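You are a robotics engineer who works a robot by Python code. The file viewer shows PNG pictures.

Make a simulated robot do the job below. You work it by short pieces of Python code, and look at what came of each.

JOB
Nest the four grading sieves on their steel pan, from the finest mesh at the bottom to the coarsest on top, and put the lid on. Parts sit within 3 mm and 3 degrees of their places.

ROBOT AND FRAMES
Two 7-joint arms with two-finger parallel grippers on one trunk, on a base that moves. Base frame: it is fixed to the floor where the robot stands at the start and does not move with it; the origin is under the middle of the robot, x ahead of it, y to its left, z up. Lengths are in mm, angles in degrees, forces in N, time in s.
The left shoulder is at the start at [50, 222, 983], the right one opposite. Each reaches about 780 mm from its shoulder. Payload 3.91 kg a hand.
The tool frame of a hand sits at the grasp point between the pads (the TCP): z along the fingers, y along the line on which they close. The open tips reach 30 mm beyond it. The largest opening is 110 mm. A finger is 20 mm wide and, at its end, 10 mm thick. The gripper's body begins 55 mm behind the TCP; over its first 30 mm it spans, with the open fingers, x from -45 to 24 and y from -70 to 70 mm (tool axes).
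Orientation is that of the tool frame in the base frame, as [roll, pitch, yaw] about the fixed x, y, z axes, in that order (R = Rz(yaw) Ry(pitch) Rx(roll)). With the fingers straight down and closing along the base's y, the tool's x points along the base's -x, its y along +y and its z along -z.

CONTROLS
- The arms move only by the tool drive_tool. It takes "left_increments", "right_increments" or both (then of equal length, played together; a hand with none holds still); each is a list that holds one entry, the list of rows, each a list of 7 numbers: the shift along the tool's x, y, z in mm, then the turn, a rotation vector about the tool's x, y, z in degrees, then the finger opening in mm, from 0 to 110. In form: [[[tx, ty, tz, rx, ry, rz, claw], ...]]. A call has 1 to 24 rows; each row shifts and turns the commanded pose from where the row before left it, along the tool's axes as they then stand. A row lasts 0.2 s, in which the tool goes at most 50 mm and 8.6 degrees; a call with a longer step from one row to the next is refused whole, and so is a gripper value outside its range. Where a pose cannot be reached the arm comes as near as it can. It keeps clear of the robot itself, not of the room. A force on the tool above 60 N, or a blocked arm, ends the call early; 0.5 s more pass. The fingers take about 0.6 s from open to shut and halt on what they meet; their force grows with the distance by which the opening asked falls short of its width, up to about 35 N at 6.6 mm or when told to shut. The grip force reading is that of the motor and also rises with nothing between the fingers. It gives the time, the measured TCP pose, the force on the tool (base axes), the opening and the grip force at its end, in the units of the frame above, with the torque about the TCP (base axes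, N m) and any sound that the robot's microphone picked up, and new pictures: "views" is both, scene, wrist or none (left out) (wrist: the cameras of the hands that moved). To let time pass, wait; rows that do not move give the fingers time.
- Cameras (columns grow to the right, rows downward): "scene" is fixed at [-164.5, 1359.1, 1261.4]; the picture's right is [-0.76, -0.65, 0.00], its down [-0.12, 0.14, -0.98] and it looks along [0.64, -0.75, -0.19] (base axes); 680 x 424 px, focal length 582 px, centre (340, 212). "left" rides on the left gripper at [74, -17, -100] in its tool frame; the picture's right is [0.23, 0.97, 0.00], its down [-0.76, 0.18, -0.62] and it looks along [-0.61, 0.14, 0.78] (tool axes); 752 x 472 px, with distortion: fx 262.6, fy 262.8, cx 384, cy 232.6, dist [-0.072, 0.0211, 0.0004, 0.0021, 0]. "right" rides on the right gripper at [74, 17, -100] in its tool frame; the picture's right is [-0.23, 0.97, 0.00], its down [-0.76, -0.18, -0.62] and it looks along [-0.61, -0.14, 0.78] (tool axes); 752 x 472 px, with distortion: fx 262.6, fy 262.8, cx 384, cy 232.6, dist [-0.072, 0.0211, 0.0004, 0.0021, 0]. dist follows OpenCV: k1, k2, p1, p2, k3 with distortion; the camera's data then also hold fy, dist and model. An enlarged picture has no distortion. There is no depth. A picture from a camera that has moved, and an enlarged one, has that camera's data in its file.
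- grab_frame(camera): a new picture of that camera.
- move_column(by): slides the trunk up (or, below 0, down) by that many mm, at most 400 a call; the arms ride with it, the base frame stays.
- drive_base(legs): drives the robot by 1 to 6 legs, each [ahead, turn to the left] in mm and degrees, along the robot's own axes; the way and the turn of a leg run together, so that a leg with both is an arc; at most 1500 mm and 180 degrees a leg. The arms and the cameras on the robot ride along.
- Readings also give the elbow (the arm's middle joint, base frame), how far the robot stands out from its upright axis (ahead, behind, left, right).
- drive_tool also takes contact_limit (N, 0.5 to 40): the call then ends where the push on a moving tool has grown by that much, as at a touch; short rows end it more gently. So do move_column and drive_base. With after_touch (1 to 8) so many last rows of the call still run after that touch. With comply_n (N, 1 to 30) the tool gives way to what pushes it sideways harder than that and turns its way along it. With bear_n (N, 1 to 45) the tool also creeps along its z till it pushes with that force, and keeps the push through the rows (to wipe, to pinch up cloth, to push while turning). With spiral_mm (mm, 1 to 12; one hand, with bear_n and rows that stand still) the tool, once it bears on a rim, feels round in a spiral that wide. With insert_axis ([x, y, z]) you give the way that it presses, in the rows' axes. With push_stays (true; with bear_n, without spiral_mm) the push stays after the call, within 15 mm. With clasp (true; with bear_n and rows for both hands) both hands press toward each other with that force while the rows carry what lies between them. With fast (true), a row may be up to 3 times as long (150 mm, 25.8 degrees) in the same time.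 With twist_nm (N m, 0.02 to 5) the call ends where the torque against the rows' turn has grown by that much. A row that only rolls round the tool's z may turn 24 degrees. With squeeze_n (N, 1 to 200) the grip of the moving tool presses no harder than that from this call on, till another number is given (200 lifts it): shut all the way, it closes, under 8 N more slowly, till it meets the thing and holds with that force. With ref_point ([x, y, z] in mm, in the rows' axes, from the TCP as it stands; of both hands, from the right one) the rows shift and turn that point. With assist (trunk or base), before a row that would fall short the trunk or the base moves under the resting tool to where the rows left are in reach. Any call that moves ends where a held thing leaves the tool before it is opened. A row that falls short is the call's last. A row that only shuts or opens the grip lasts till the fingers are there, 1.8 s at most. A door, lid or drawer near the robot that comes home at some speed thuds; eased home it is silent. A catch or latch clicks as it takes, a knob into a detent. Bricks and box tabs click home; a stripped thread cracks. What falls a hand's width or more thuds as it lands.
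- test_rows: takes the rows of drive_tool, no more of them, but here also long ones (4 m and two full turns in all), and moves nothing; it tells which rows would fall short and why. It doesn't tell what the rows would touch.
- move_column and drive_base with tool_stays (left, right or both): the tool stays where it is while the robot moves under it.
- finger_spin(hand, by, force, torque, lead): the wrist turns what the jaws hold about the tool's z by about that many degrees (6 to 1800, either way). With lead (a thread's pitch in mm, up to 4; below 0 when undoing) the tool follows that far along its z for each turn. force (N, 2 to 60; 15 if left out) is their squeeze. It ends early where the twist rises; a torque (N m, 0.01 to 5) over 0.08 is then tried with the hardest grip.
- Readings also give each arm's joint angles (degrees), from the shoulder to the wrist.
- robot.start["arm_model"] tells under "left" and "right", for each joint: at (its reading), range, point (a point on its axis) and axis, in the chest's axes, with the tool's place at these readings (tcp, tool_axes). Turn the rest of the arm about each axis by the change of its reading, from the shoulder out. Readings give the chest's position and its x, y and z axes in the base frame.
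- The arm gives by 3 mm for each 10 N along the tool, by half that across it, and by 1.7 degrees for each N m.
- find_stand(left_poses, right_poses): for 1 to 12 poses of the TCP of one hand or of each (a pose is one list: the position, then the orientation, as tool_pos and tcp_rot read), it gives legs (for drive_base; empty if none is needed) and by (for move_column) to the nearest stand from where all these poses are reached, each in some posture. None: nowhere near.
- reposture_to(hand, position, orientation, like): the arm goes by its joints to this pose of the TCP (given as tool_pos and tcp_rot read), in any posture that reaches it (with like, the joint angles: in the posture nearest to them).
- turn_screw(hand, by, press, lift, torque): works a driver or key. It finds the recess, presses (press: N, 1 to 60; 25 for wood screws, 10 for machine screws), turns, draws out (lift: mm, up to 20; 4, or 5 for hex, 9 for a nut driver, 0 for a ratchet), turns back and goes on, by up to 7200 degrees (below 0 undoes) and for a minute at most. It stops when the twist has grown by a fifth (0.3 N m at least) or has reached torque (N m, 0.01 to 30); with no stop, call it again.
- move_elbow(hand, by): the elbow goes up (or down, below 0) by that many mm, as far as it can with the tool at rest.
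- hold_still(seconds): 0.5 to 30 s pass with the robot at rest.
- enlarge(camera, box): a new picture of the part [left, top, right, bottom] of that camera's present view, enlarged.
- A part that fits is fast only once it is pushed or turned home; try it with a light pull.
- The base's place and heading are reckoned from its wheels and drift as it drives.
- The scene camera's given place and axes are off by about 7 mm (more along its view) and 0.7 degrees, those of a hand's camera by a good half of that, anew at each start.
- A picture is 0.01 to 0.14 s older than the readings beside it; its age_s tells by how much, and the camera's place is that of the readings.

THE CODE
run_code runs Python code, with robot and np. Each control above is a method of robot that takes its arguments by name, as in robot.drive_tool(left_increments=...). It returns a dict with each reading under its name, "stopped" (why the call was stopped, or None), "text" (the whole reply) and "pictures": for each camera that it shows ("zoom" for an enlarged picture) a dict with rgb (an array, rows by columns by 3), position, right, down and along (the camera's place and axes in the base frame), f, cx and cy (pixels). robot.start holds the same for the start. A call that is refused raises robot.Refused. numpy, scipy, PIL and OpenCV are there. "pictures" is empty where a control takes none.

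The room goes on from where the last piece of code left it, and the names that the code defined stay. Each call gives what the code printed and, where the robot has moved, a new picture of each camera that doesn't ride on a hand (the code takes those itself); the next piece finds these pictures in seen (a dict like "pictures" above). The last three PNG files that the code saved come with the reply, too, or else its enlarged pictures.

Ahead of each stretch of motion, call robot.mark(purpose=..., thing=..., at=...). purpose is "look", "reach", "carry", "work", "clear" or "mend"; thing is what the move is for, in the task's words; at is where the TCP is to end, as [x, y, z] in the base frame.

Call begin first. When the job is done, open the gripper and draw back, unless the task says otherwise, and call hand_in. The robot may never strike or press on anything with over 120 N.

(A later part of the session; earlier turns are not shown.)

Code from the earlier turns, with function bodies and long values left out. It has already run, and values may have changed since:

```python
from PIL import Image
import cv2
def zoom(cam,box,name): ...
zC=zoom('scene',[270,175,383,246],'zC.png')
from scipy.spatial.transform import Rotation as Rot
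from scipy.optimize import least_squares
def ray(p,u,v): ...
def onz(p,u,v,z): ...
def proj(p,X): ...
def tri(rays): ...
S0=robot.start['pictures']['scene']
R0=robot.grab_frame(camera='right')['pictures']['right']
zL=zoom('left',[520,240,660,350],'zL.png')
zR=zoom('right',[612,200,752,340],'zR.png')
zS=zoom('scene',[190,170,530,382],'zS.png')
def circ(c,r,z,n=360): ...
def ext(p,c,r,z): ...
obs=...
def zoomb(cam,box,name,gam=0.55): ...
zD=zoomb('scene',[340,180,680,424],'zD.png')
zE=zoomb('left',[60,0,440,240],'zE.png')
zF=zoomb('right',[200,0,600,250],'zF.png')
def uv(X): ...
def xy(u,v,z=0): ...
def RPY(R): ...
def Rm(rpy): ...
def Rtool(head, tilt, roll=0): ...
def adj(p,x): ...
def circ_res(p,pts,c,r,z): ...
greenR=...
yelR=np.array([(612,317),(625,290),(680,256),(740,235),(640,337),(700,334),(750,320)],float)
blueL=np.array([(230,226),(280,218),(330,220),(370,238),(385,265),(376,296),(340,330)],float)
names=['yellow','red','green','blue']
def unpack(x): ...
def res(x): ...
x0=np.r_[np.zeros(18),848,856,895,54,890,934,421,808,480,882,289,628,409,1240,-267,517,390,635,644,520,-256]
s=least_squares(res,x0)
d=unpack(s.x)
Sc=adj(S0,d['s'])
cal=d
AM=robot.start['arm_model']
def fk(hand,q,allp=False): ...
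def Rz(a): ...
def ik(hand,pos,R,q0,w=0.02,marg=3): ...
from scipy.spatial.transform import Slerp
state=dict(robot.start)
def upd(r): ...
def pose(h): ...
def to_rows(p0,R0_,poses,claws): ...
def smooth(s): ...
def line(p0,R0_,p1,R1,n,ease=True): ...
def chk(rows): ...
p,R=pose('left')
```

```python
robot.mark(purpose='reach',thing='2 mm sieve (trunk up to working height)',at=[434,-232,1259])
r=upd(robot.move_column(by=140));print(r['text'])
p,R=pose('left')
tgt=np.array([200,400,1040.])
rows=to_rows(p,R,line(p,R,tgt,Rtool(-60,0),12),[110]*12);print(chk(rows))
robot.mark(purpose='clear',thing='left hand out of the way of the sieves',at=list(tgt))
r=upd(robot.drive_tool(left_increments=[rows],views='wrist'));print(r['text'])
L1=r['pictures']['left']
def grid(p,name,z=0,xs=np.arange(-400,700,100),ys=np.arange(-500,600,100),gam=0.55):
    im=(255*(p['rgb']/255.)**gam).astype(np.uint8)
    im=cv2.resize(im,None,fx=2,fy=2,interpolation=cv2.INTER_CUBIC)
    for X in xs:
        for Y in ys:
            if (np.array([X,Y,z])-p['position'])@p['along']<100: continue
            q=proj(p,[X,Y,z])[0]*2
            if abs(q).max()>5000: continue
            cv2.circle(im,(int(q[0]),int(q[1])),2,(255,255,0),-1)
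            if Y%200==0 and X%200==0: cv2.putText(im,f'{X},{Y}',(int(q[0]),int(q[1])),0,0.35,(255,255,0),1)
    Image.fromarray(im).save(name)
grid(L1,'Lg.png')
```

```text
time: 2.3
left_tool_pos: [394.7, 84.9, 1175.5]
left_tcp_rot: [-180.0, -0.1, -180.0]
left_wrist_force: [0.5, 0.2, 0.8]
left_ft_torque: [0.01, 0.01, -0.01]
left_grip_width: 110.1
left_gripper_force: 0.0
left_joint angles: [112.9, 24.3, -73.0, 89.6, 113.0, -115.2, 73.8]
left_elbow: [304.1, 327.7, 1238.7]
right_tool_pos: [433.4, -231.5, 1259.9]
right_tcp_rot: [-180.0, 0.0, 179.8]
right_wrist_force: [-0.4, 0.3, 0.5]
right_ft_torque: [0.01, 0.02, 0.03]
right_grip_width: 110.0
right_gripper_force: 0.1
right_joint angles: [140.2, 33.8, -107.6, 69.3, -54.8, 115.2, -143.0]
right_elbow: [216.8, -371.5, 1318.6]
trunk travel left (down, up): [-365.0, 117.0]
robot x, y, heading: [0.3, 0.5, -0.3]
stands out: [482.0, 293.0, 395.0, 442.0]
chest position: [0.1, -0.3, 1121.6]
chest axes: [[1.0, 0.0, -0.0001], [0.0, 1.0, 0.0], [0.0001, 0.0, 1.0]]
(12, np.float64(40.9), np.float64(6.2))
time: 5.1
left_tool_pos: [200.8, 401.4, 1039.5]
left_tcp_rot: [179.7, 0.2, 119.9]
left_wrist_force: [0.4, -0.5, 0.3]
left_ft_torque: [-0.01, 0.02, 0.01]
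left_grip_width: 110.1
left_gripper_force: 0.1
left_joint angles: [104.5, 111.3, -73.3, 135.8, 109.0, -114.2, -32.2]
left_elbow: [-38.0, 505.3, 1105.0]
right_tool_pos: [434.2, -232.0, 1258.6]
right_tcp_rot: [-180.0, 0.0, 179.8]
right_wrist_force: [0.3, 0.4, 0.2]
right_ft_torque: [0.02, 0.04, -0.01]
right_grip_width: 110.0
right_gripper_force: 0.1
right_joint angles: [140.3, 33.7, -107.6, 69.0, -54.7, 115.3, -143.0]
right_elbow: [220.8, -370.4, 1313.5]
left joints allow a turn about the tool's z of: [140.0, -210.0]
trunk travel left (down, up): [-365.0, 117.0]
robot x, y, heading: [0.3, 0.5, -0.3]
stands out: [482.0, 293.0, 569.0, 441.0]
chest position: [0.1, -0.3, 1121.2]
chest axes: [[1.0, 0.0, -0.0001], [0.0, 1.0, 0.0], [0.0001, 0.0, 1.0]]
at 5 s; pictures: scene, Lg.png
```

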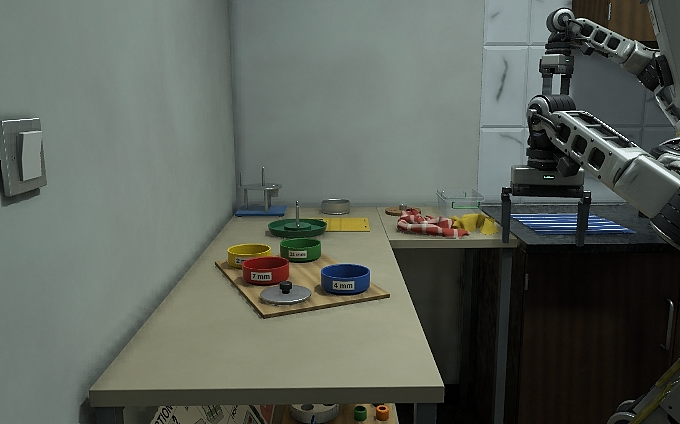

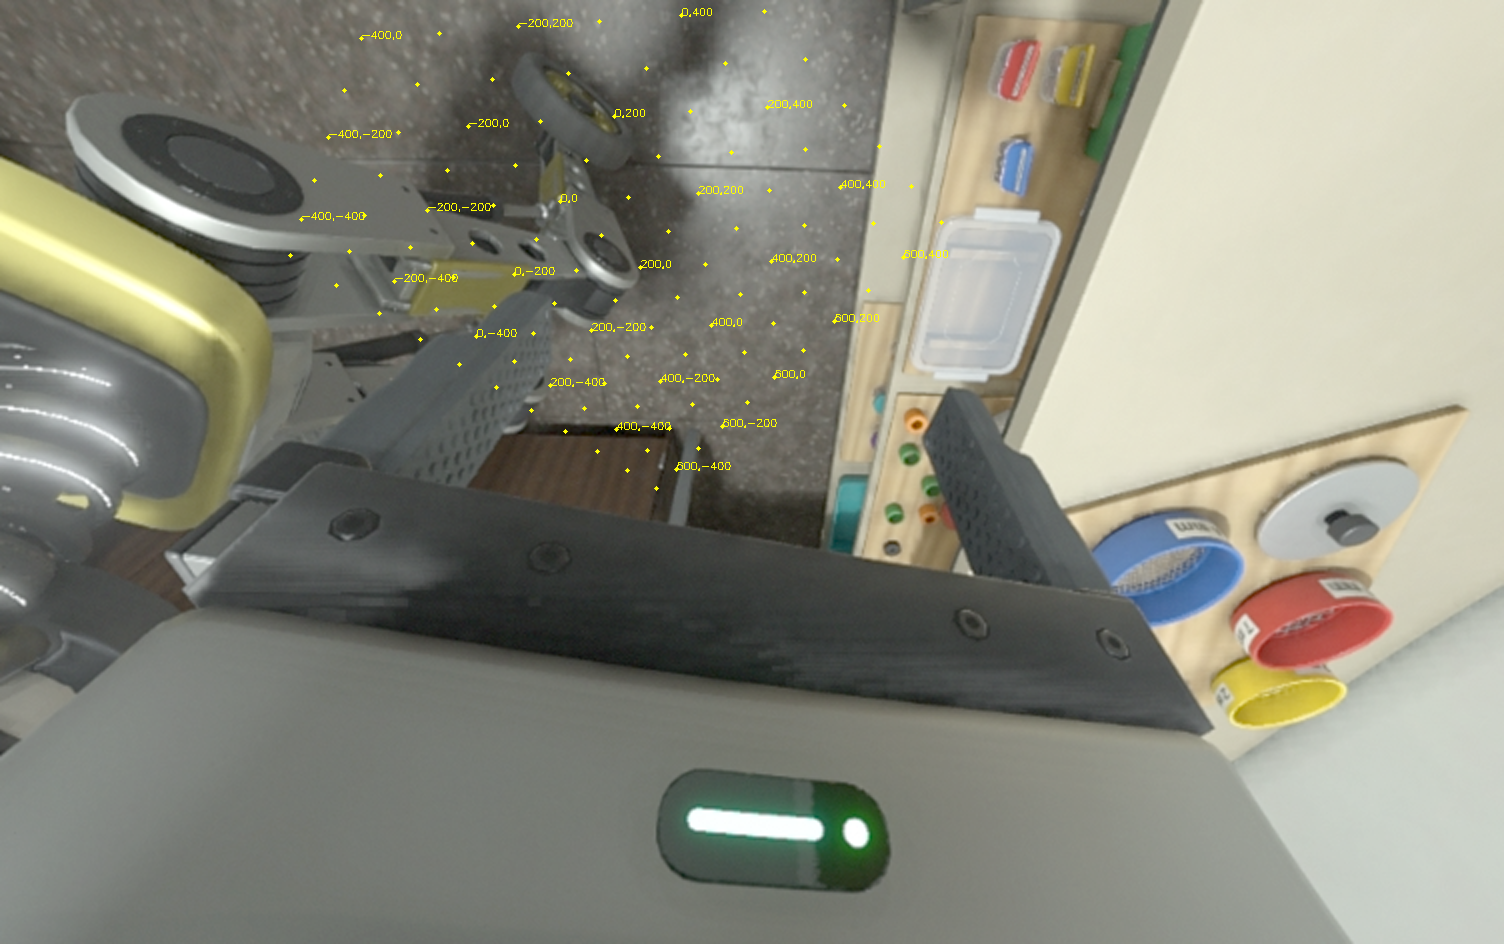

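```python
zG=zoomb('left',[200,0,400,240],'zG.png')
zH=zoomb('left',[0,0,380,240],'zH.png')
zI=zoom('left',[530,190,752,375],'zI.png')
```

```text
zI.png {'position': array([ 148.1,  456.2, 1139.6]), 'right': array([0.73, 0.68, 0.  ]), 'down': array([ 0.53, -0.57,  0.63]), 'along': array([ 0.43, -0.46, -0.78]), 'f': 633.7, 'cx': -241.8, 'cy': 108.7, 'age_s': 0.021} (472, 752, 3)
at 5 s; pictures: zG.png, zH.png, zI.png
```

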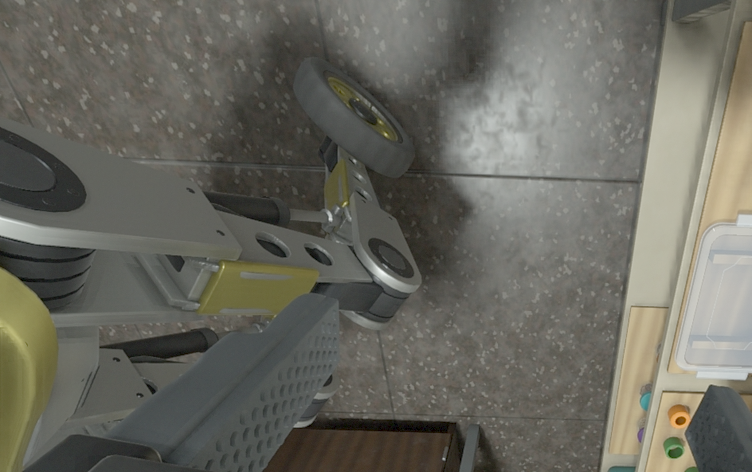

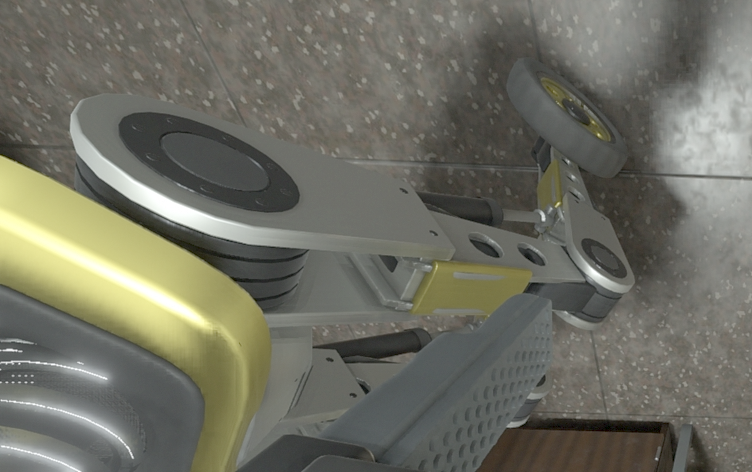

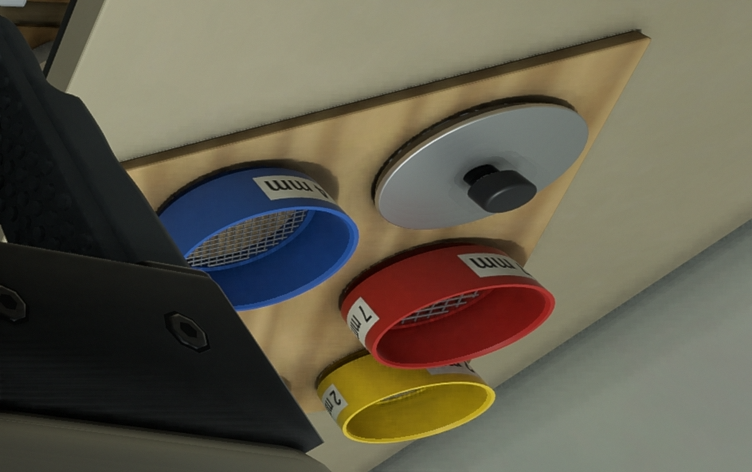

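```python
for z in (80,100,120): print('hub',onz(zG,364,110,z),'front',onz(zG,410,165,z),'back',onz(zG,305,60,z))
S1=seen['scene']
zK=zoomb('scene',[560,340,680,424],'zK.png')
for z in (450,500,550,600): print('knee',onz(zG,392,260,z),onz(zG,420,285,z))
for y in (100,150,200,250):
    o,dd=ray(adj(S1,cal['s']),632,421);print(o+dd*((y-o[1])/dd[1]))
    o,dd=ray(adj(S1,cal['s']),608,421);print('  ',o+dd*((y-o[1])/dd[1]))
```

```text
hub [-42.61 197.36  80.  ] front [ 64.32 181.5   80.  ] back [-150.79  190.45   80.  ]
hub [-39.01 202.25 100.  ] front [ 65.9  186.68 100.  ] back [-145.14  195.46  100.  ]
hub [-35.41 207.14 120.  ] front [ 67.48 191.87 120.  ] back [-139.5   200.48  120.  ]
knee [138.36 164.68 450.  ] [185.99 162.14 450.  ]
knee [139.07 185.82 500.  ] [183.24 183.46 500.  ]
knee [139.77 206.96 550.  ] [180.49 204.78 550.  ]
knee [140.48 228.09 600.  ] [177.75 226.1  600.  ]
[ 94.88 100.   577.81]
   [141.85 100.   559.78]
[ 84.53 150.   604.98]
   [129.62 150.   587.66]
[ 74.17 200.   632.15]
   [117.4  200.   615.55]
[ 63.81 250.   659.32]
   [105.17 250.   643.43]
at 5 s; pictures: zK.png
```

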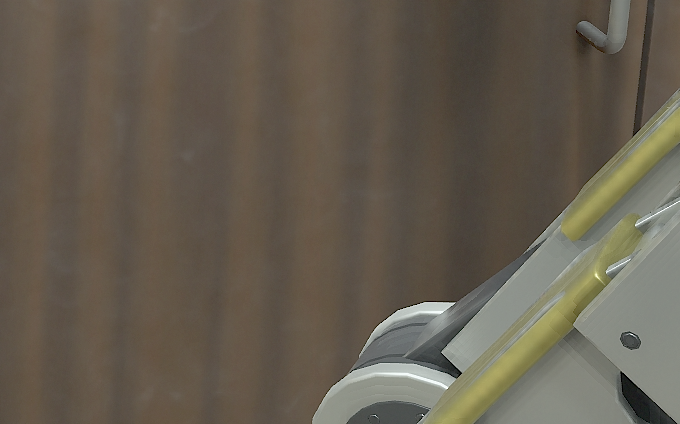

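```python
robot.mark(purpose='reach',thing='2 mm sieve (stand by the sieves and the pan)',at=[float(v) for v in xy(789,-462,1259)])
r=upd(robot.drive_base(legs=[[261,0],[172,41.3]]));print(r['text'])
R1=robot.grab_frame(camera='right')['pictures']['right']
L2=robot.grab_frame(camera='left')['pictures']['left']
def save2(p,name,s=2): Image.fromarray(cv2.resize(p['rgb'],None,fx=s,fy=s,interpolation=cv2.INTER_CUBIC)).save(name)
save2(R1,'R1.png');save2(L2,'L2.png')
```

```text
time: 12.8
left_tool_pos: [336.1, 485.0, 1040.4]
left_tcp_rot: [179.9, 0.1, 152.7]
left_wrist_force: [0.8, -0.4, 0.1]
left_ft_torque: [-0.02, 0.01, 0.01]
left_grip_width: 110.1
left_gripper_force: 0.0
left_joint angles: [104.4, 111.2, -73.2, 135.9, 109.1, -114.3, -31.9]
left_elbow: [80.9, 446.6, 1104.8]
right_tool_pos: [874.6, 79.1, 1259.0]
right_tcp_rot: [-179.9, 0.0, -147.2]
right_wrist_force: [0.4, -1.0, -0.5]
right_ft_torque: [-0.01, -0.04, 0.01]
right_grip_width: 110.0
right_gripper_force: 0.1
right_joint angles: [140.2, 33.8, -107.5, 69.2, -54.8, 115.3, -143.0]
right_elbow: [771.3, -153.0, 1313.9]
trunk travel left (down, up): [-363.0, 119.0]
robot x, y, heading: [384.9, 40.7, 32.7]
stands out: [482.0, 293.0, 570.0, 442.0]
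chest position: [386.2, 39.3, 1121.1]
chest axes: [[0.841, 0.5411, 0.0], [-0.5411, 0.841, 0.0], [0.0, 0.0, 1.0]]
stops so far: 1
stopped in leg 2: the robot was blocked (the scanner: something stands in the base's way); the commanded pose is now the measured one
at 13 s; pictures: scene, R1.png, L2.png
```

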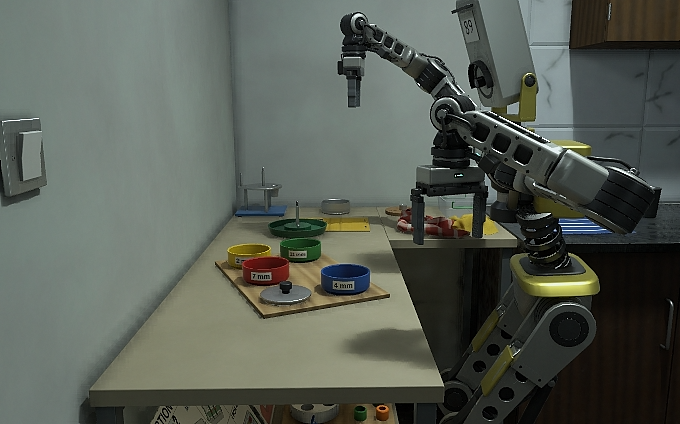

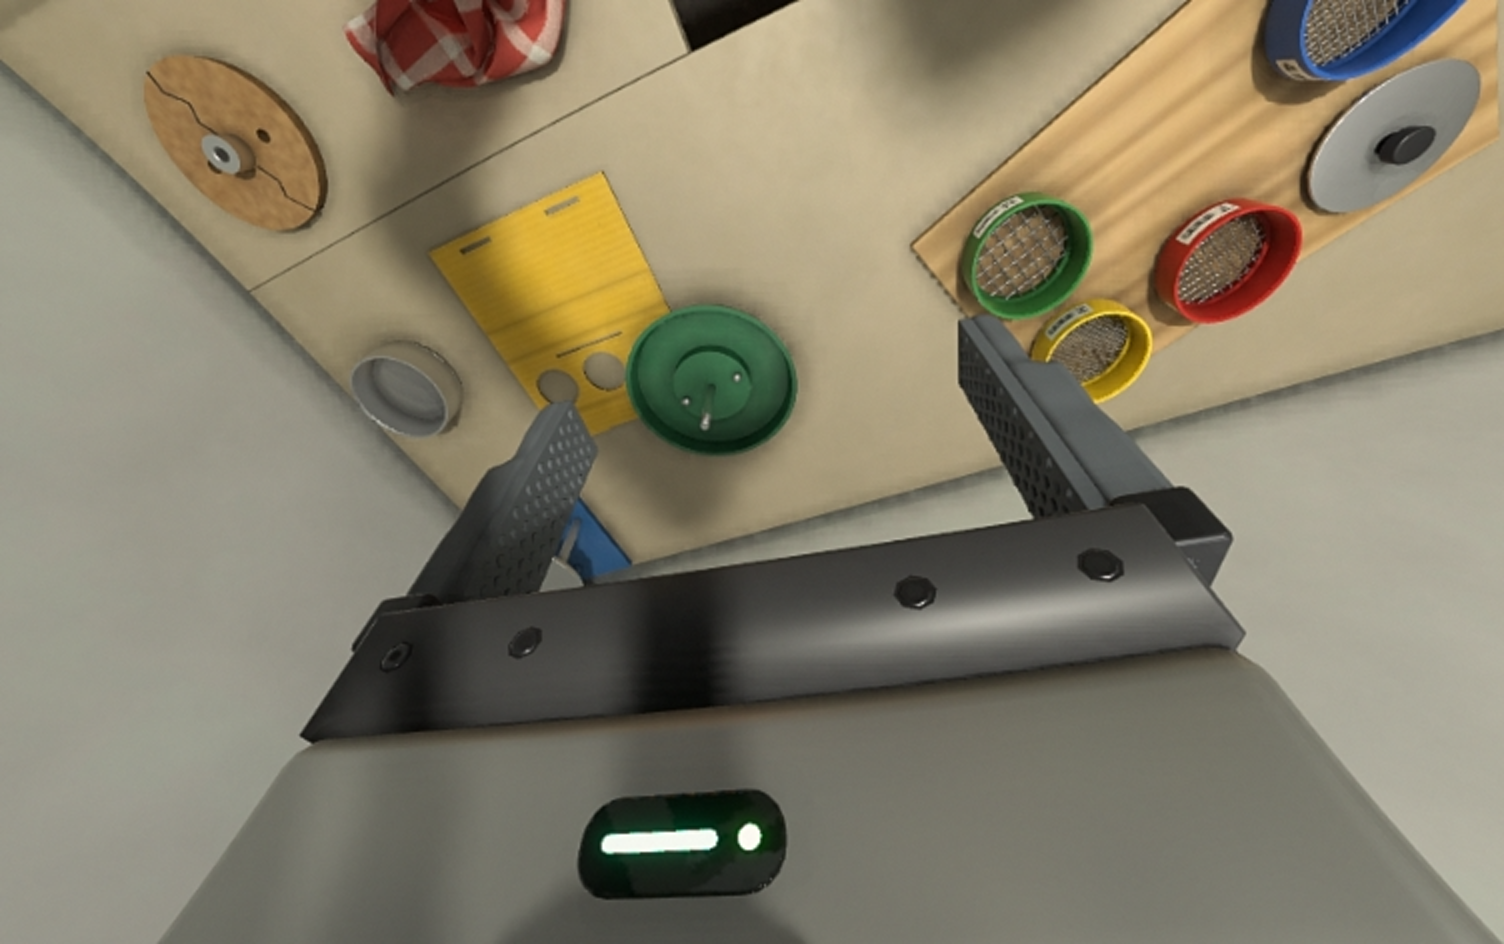

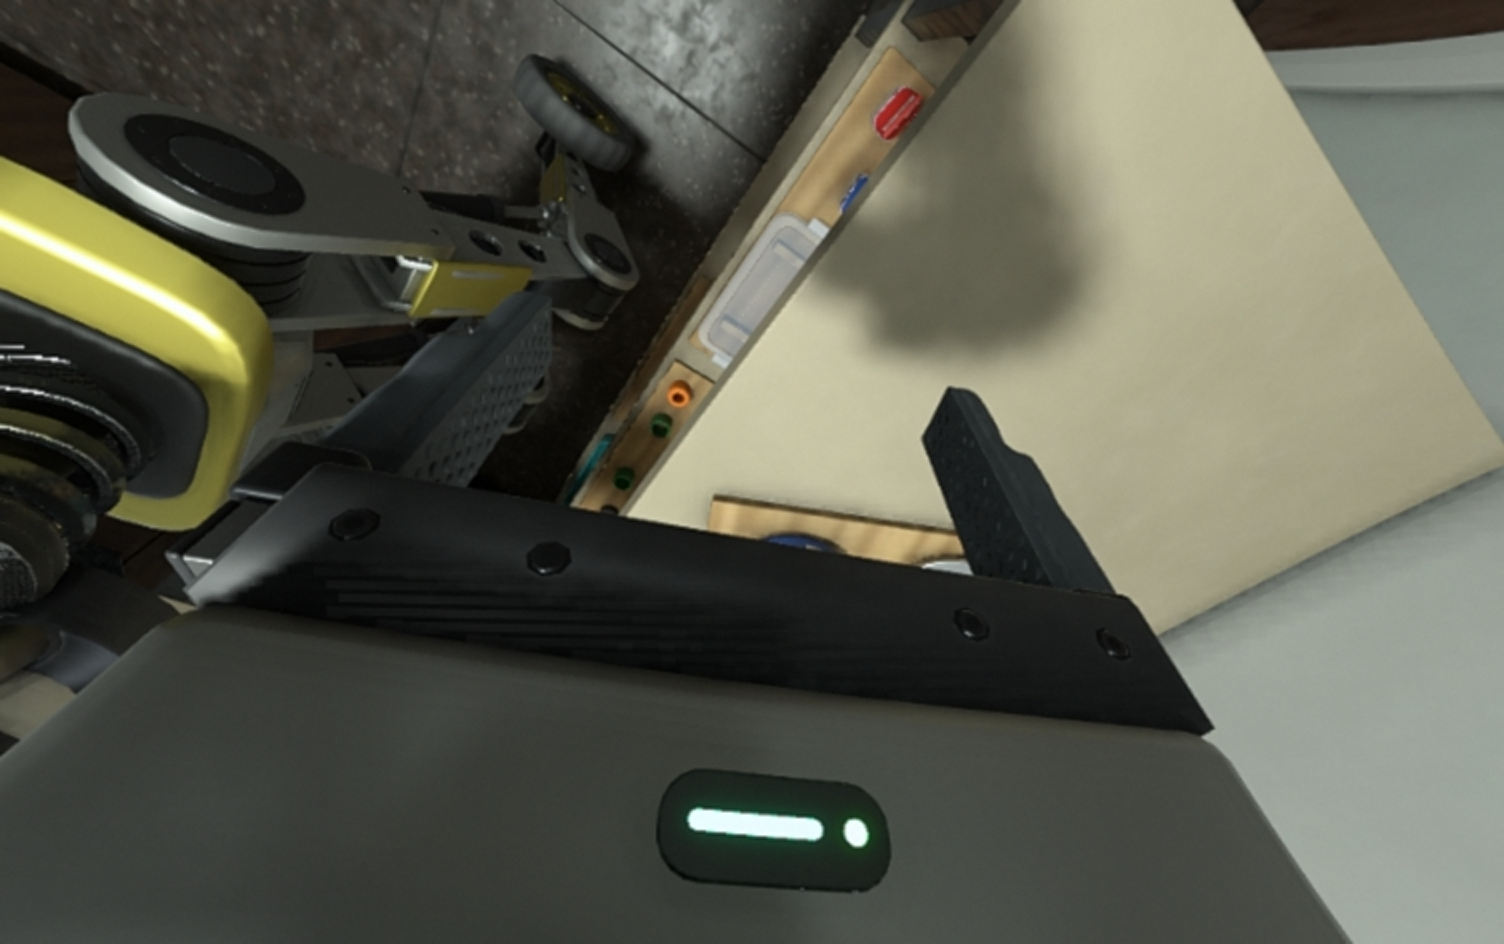

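```python
zP=zoom('right',[160,160,250,230],'zP.png')
zQ=zoom('right',[470,85,590,210],'zQ.png')
zT=zoom('right',[570,0,752,170],'zT.png')
```

```text
zP.png {'position': array([ 802.2,   53.9, 1360.5]), 'right': array([-0.34,  0.94,  0.  ]), 'down': array([0.74, 0.26, 0.62]), 'along': array([ 0.59,  0.21, -0.78]), 'f': 1675.9, 'cx': 1567.9, 'cy': 488.8, 'age_s': 0.049} (472, 752, 3)
zQ.png {'position': array([ 802.2,   53.9, 1360.5]), 'right': array([-0.34,  0.94,  0.  ]), 'down': array([0.74, 0.26, 0.62]), 'along': array([ 0.59,  0.21, -0.78]), 'f': 935.8, 'cx': -163.0, 'cy': 552.7, 'age_s': 0.049} (472, 752, 3)
zT.png {'position': array([ 802.2,   53.9, 1360.5]), 'right': array([-0.34,  0.94,  0.  ]), 'down': array([0.74, 0.26, 0.62]), 'along': array([ 0.59,  0.21, -0.78]), 'f': 680.1, 'cx': -314.7, 'cy': 639.2, 'age_s': 0.049} (472, 752, 3)
at 13 s; pictures: zP.png, zQ.png, zT.png
```

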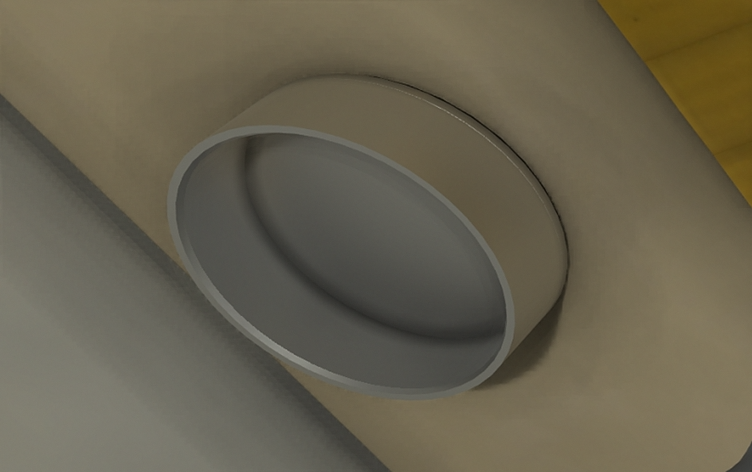

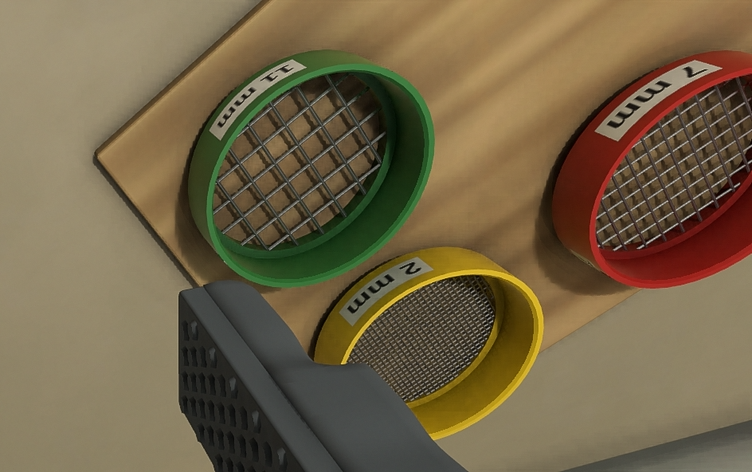

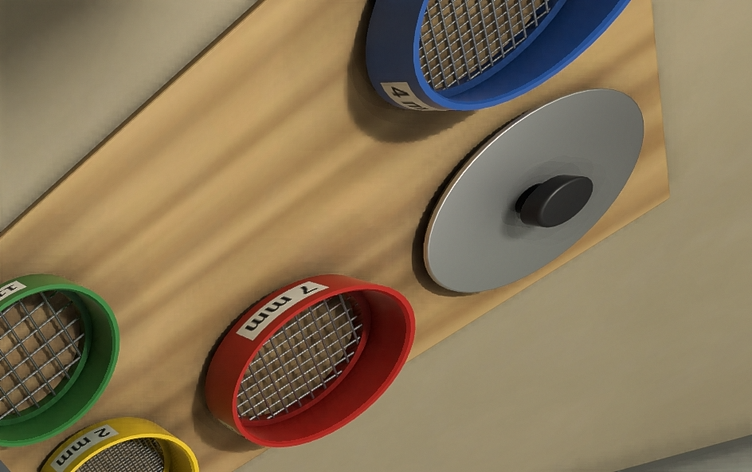

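```python
from scipy.ndimage import map_coordinates, gaussian_filter
def fit_pts(p,pts,z,r=None):
    X=np.array([onz(p,u,v,z) for u,v in pts]);c0=X.mean(0)[:2]
    if r is None:
        s=least_squares(lambda x:np.linalg.norm(X[:,:2]-x[:2],axis=1)-x[2],[*c0,50]);return s.x,s.fun.std()
    s=least_squares(lambda x:np.linalg.norm(X[:,:2]-x[:2],axis=1)-r,c0);return np.r_[s.x,r],s.fun.std()
def edges(p,C,w=4,sig=0.8,thr=3):
    # C: n x 3 closed curve; returns sub-pixel edge points next to its projection
    im=gaussian_filter(p['rgb'].astype(float),(sig,sig,0))
    q=proj(p,C);t=np.roll(q,-1,0)-np.roll(q,1,0);t/=np.linalg.norm(t,axis=1)[:,None];n=np.stack([t[:,1],-t[:,0]],-1)
    s=np.arange(-w-.5,w+.51,.25);H,W=im.shape[:2]
    Q=q[:,None]+n[:,None]*s[None,:,None]
    ok=(Q[...,0].min(1)>2)&(Q[...,0].max(1)<W-3)&(Q[...,1].min(1)>2)&(Q[...,1].max(1)<H-3)
    v=np.stack([map_coordinates(im[...,k],[Q[...,1]-.5,Q[...,0]-.5],order=1,mode='nearest') for k in range(3)],-1)
    g=np.linalg.norm(v[:,4:]-v[:,:-4],axis=-1);ss=s[2:-2]
    i=g.argmax(1);gm=g.max(1)
    ok&=(gm>thr)&(i>0)&(i<len(ss)-1)
    wgt=np.clip(g-0.75*gm[:,None],0,None)*(abs(ss[None]-ss[i][:,None])<1.6)
    so=(wgt*ss).sum(1)/(wgt.sum(1)+1e-9)
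    return q+n*so[:,None],ok,gm
def overlay(p,curves,name,pts=None,gam=0.7,s=2):
    im=(255*(p['rgb']/255.)**gam).astype(np.uint8)
    im=cv2.resize(im,None,fx=s,fy=s,interpolation=cv2.INTER_CUBIC)
    for C in curves:
        for q in proj(p,C)*s-0.5:
            if abs(q).max()<1e4: cv2.circle(im,(int(round(q[0])),int(round(q[1]))),1,(255,0,255),-1)
    if pts is not None:
        for q in np.array(pts)*s-.5: cv2.circle(im,(int(round(q[0])),int(round(q[1]))),1,(0,255,255),-1)
    Image.fromarray(im).save(name)
def fit_edge(p,x,z,ws=(5,3,2),fixr=False,n=180,amask=None):
    x=np.array(x,float)
    for w in ws:
        E,ok,g=edges(p,circ(x[:2],x[2],z,n),w)
        if amask is not None: ok&=amask(np.arange(n)*360/n)
        E=E[ok]
        f=(lambda y:circ_res(p,E,y,x[2],z)) if fixr else (lambda y:circ_res(p,E,y[:2],y[2],z))
        s=least_squares(f,x[:2] if fixr else x,loss='cauchy',f_scale=0.5,diff_step=1e-5)
        x[:len(s.x)]=s.x
    return x,E,np.median(abs(s.fun))
pts=dict(pan=(zP,[(168,210),(190,152),(270,125),(380,153),(470,218),(515,310),(490,380),(420,400),(310,373),(215,300)]),
 green=(zQ,[(207,210),(235,128),(290,80),(350,63),(415,90),(435,145),(400,225),(345,272),(280,288),(225,262)]),
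 yellow=(zQ,[(345,350),(390,296),(470,268),(525,285),(544,330),(515,390),(445,437)]),
 red=(zT,[(233,405),(255,345),(305,303),(365,284),(405,294),(415,325),(390,385),(330,435),(285,447),(245,432)]),
 blue=(zT,[(414,55),(420,15),(425,92),(465,110),(520,100),(580,58),(625,8)]),
 lid=(zT,[(425,250),(450,185),(510,125),(590,89),(635,100),(644,135),(610,200),(550,260),(480,291),(435,280)]))
for n,(p,q) in pts.items():
    z=dict(pan=878,lid=860).get(n,889)
    x,e=fit_pts(p,q,z);x2,E,m=fit_edge(p,x,z,ws=(3,2,2))
    print(n,x,round(e,2),x2,len(E),round(m,2))
print('knob',onz(zT,564,201,886))
```

```text
pan [1212.81 -230.78   52.61] 0.58 [1213.41 -231.76   52.77] 180 0.35
green [858.97 324.66  53.16] 0.48 [859.14 325.22  53.17] 179 0.14
yellow [917.75 448.32  54.23] 0.66 [917.7  449.36  53.5 ] 127 0.11
red [794.17 506.99  53.74] 1.14 [794.81 507.47  53.35] 178 0.17
blue [614.49 442.11  53.11] 0.71 [613.68 440.95  53.44] 79 0.08
lid [672.37 563.74  53.15] 0.62 [672.33 565.63  53.21] 174 0.28
knob [673.24 558.96 886.  ]
at 13 s; pictures: none, as the robot has not moved
```

```python
S2=robot.grab_frame(camera='scene')['pictures']['scene']
zM=zoomb('scene',[400,190,680,424],'zM.png')
bx,by,bh=state['robot x, y, heading']
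def torob(X): return Rz(-bh)@(X-np.array([bx,by,0]))
X,e=tri([ray(adj(S2,cal['s']),570,327),ray(L2,106.5,82.5)]);print('hip',torob(X),e)
print('hip rear',torob(onz(L2,34,60,X[2])))
X,e=tri([ray(adj(S2,cal['s']),452,403),ray(L2,301,126)]);print('knee',torob(X),e)
print('counter edge',[uv(onz(R0,u,v,840)) for u,v in [(213,0),(300,65),(397,131)]])
print('table edge now',[uv(onz(L2,u,v,840)) for u,v in [(313,256),(400,143),(508,2)]])
print('side table corner now',uv(onz(R1,346,26,840)),uv(onz(R1,125,146,840)),'wall',uv(onz(R1,318,282,840)),uv(onz(R1,60,85,840)),uv(onz(R1,700,174,840)))
```

```text
hip [-80.69 178.77 773.07] [np.float64(1.5840566301847712), np.float64(1.5840566301849084)]
hip rear [-147.4   146.86  773.07]
knee [148.62 228.41 605.5 ] [np.float64(17.811296079314584), np.float64(17.811296079314456)]
counter edge [array([ -45.38, -483.26,  840.  ]), array([  63.98, -485.39,  840.  ]), array([ 213.45, -480.58,  840.  ])]
table edge now [array([598.7 , -90.75, 840.  ]), array([603.33, 130.63, 840.  ]), array([604.19, 287.75, 840.  ])]
side table corner now [ 611.93 -539.56  840.  ] [  609.97 -1060.58   840.  ] wall [1131.67 -890.67  840.  ] [  488.39 -1063.94   840.  ] [1129.71   89.03  840.  ]
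at 13 s; pictures: zM.png
```

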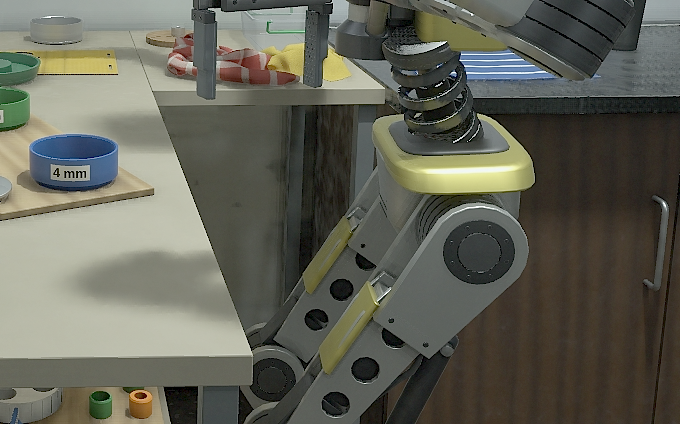

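```python
P=dict(pan=np.array([1213.4,-231.8]),yellow=np.array([917.7,449.4]),red=np.array([794.8,507.5]),green=np.array([859.1,325.2]),blue=np.array([613.7,441.0]),lid=np.array([672.3,565.6]))
def dvec(h): return np.array([np.cos(np.radians(h)),np.sin(np.radians(h)),0])
def nvec(h): return dvec(h+90)
TILT=30
def grasp_pose(c,zrim,h,t=TILT,a=4,Rw=51.3):
    smid=(a*np.tan(np.radians(t))+30*np.sin(np.radians(t)))/2
    return np.array([c[0],c[1],zrim+a])+Rw*nvec(h)-smid*dvec(h),Rtool(h,t)
def emu(ps,dh):
    c=np.array([bx,by,0]);Q=Rz(-dh)
    return [(c+Q@(p-c),Q@R) for p,R in ps]
def up(pr,dz): return (pr[0]+[0,0,dz],pr[1])
for dh in (15,20):
  for t in (25,30):
    sh=np.array([bx,by,0])+Rz(bh+dh)@np.array([50,-222,1121.])
    seq=[grasp_pose(P['yellow'],889,70,t),up(grasp_pose(P['green'],889,40,t),120),grasp_pose(P['pan'],912,10,t),grasp_pose(P['pan'],1060,10,t),up(grasp_pose(P['green'],889,40,t),120),grasp_pose(P['red'],889,70,t),(np.r_[P['lid'],880],Rtool(70,t)),up(grasp_pose(P['green'],889,40,t),120),(np.r_[P['pan'],1070],Rtool(-10,t))]
    print(dh,t,[round(np.linalg.norm(p-190*R[:,2]-sh)) for p,R in seq])
    p,R=pose('right');rows=to_rows(p,R,emu(seq,dh),[20]*len(seq))
    for k in (4,): print(robot.test_rows(right_increments=[rows])['text'])
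```

```text
15 25 [527, 424, 551, 562, 424, 535, 569, 424, 583]
right hand would fall short: row 3, 4 (row 3: joint 7 at its end (1 is at the shoulder); short by 20.0 mm and 1.0 degrees; another posture of the arm reaches the last pose; with assist the robot looks for a place from which the rows are in reach)
15 30 [512, 408, 537, 546, 408, 520, 556, 408, 567]
right hand would fall short: row 4 (row 4: joint 7 at its end (1 is at the shoulder); short by 87.0 mm and 1.0 degrees; another posture of the arm reaches the last pose; with assist the robot looks for a place from which the rows are in reach)
20 25 [507, 404, 546, 557, 404, 515, 551, 404, 580]
right hand would fall short: row 3, 4, 9 (row 3: joint 7 at its end (1 is at the shoulder); short by 27.0 mm and 1.0 degrees; another posture of the arm reaches the last pose; with assist the robot looks for a place from which the rows are in reach)
20 30 [492, 389, 532, 542, 389, 500, 538, 389, 564]
right hand would fall short: row 3, 4 (row 3: joint 7 at its end (1 is at the shoulder); short by 11.0 mm and 0.0 degrees; another posture of the arm reaches the last pose; with assist the robot looks for a place from which the rows are in reach)
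at 13 s; pictures: scene
```

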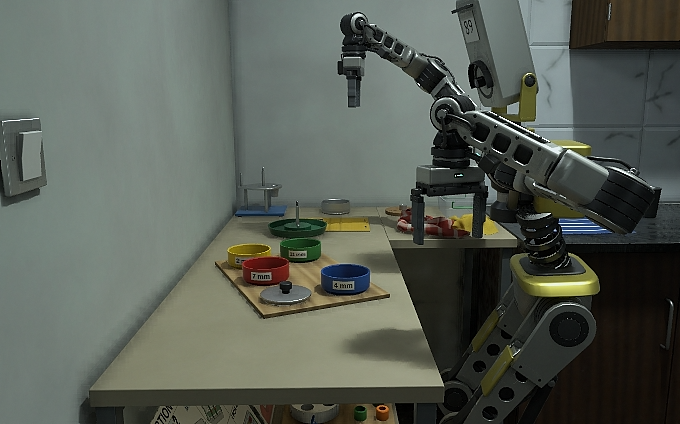

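```python
def grasp_pose(c,zrim,h,t=TILT,a=4,Rw=51.3):
    smid=(a*np.tan(np.radians(t))+30*np.sin(np.radians(t)))/2
    return np.array([c[0],c[1],zrim+a])-Rw*nvec(h)-smid*dvec(h),Rtool(h,t)
for dh in (15,):
  for t in (25,28,30):
    sh=np.array([bx,by,0])+Rz(bh+dh)@np.array([50,-222,1121.])
    mid=(np.array([1050,150,1050.]),Rtool(0,t))
    seq=[grasp_pose(P['yellow'],889,32,t),mid,grasp_pose(P['pan'],912,-40,t),grasp_pose(P['pan'],1060,-40,t),mid,grasp_pose(P['blue'],889,55,t),mid,grasp_pose(P['red'],889,45,t),grasp_pose(P['green'],889,30,t),(np.r_[P['lid'],880],Rtool(65,t)),mid,(np.r_[P['pan'],1070],Rtool(-25,t))]
    print(dh,t,[round(np.linalg.norm(p-190*R[:,2]-sh)) for p,R in seq])
    p,R=pose('right')
    for k in (6,12):
        rows=to_rows(p,R,emu(seq[k-6:k],dh),[20]*6)
        print(robot.test_rows(right_increments=[rows])['text'])
zN=zoomb('scene',[300,5,420,115],'zN.png')
zO=zoomb('scene',[380,90,530,250],'zO.png')
# inner ledge of the green sieve
E=np.array([(300,246),(350,212),(380,170),(386,130),(372,92),(265,250)],float)
for z in (855,858,861,864): print(z,fit_pts(zQ,E,z))
```

```text
15 25 [521, 457, 551, 561, 457, 416, 457, 519, 387, 571, 457, 585]
every row is in reach
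every row is in reach
15 28 [513, 449, 542, 552, 449, 408, 449, 511, 379, 564, 449, 575]
every row is in reach
every row is in reach
15 30 [508, 443, 537, 546, 443, 404, 443, 505, 373, 559, 443, 569]
every row is in reach
every row is in reach
855 (array([859.66, 327.34,  44.85]), np.float64(0.41183060346859757))
858 (array([859.32, 325.72,  44.59]), np.float64(0.4093865049317014))
861 (array([858.98, 324.1 ,  44.32]), np.float64(0.40694240639479606))
864 (array([858.64, 322.47,  44.06]), np.float64(0.4044983078579024))
at 13 s; pictures: scene, zN.png, zO.png
```

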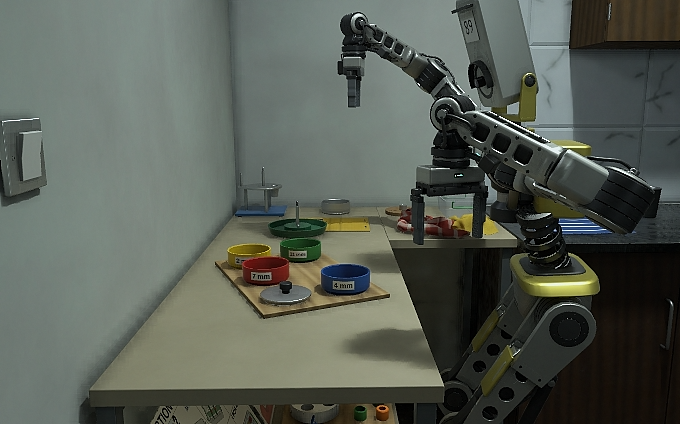

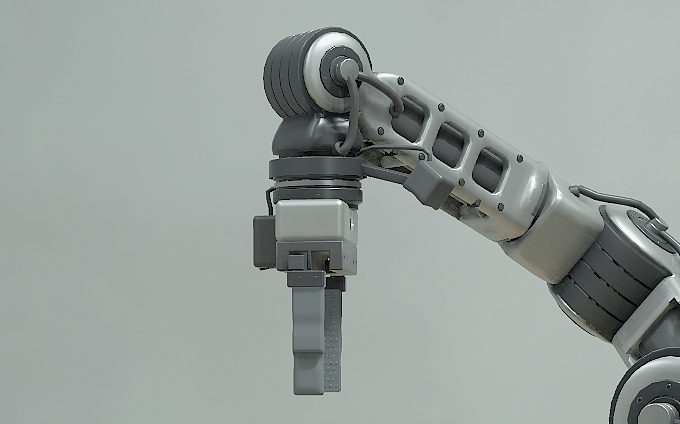

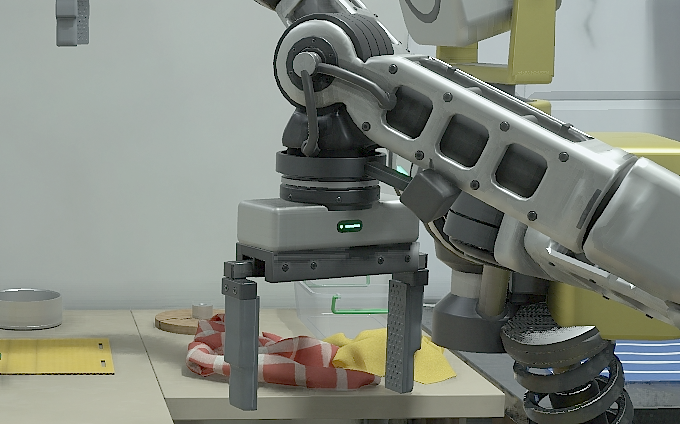

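```python
robot.mark(purpose='reach',thing='2 mm sieve (face the sieves)',at=[848,204,1259])
r=upd(robot.drive_base(legs=[[0,15]]));print(r['text'])
R2=robot.grab_frame(camera='right')['pictures']['right']
save2(R2,'R2.png')
```

```text
time: 14.2
left_tool_pos: [225.4, 456.8, 1039.6]
left_tcp_rot: [179.9, 0.1, 167.5]
left_wrist_force: [0.9, 0.2, 0.2]
left_ft_torque: [0.0, 0.04, 0.0]
left_grip_width: 110.1
left_gripper_force: 0.0
left_joint angles: [104.4, 111.2, -73.1, 136.0, 109.2, -114.3, -31.8]
left_elbow: [-13.9, 350.8, 1104.4]
right_tool_pos: [849.3, 203.0, 1259.3]
right_tcp_rot: [-180.0, 0.0, -132.6]
right_wrist_force: [0.0, 0.2, -0.1]
right_ft_torque: [0.0, -0.01, 0.0]
right_grip_width: 110.0
right_gripper_force: 0.0
right_joint angles: [140.2, 33.8, -107.5, 69.1, -54.9, 115.4, -143.0]
right_elbow: [810.6, -49.3, 1313.9]
trunk travel left (down, up): [-363.0, 119.0]
robot x, y, heading: [387.1, 37.3, 47.6]
stands out: [482.0, 293.0, 569.0, 442.0]
chest position: [386.5, 39.1, 1121.1]
chest axes: [[0.6748, 0.738, -0.0001], [-0.738, 0.6748, 0.0003], [0.0003, -0.0002, 1.0]]
stops so far: 1
at 14 s; pictures: scene, R2.png
```

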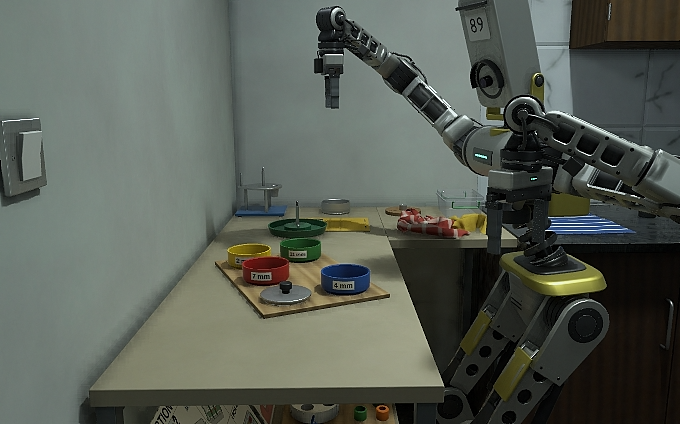

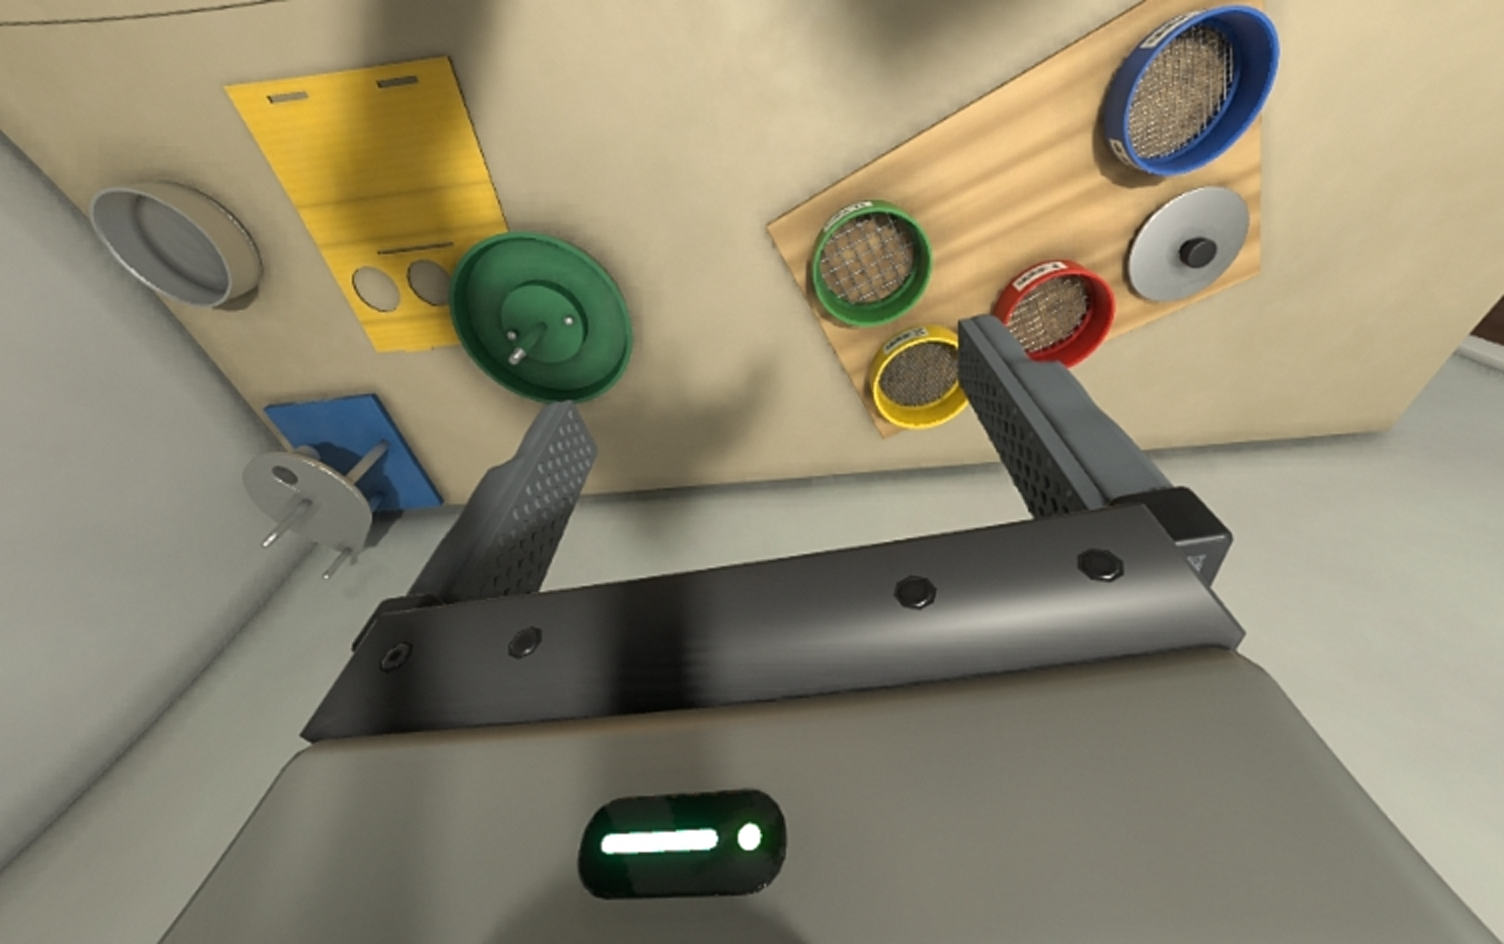

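```python
def zoom_on(c,z,r=62,dzs=(0,),cam='right',raw=None):
    if raw is None: raw=robot.grab_frame(camera=cam)['pictures'][cam]
    q=np.vstack([proj(raw,circ(c,r,z+dz,36)) for dz in dzs]);H,W=raw['rgb'].shape[:2]
    box=[max(0,int(q[:,0].min())),max(0,int(q[:,1].min())),min(W,int(q[:,0].max())+1),min(H,int(q[:,1].max())+1)]
    p=robot.enlarge(camera=cam,box=box)['pictures']['zoom']
    p=dict(p);p['tool']=pose('right')
    return p
def sheet(ims,name,cols=3):
    while len(ims)%cols: ims.append(np.zeros_like(ims[0]))
    Image.fromarray(np.vstack([np.hstack(ims[i:i+cols]) for i in range(0,len(ims),cols)])).save(name)
def draw(p,pts,gam=0.7,col=(255,0,255)):
    im=(255*(p['rgb']/255.)**gam).astype(np.uint8).copy()
    for q in np.array(pts)-.5:
        if abs(q).max()<1e4: cv2.circle(im,(int(round(q[0])),int(round(q[1]))),1,col,-1)
    return im
Z=dict(pan=878,lid=860,yellow=889,red=889,green=889,blue=889)
V2={};ims=[]
for n in P:
    p=zoom_on(P[n],Z[n],raw=R2);V2[n]=p
    ims.append(draw(p,proj(p,circ(P[n],53.2,Z[n],60))))
sheet(ims,'sheet.png',2)
```

```text
at 14 s; pictures: sheet.png
```

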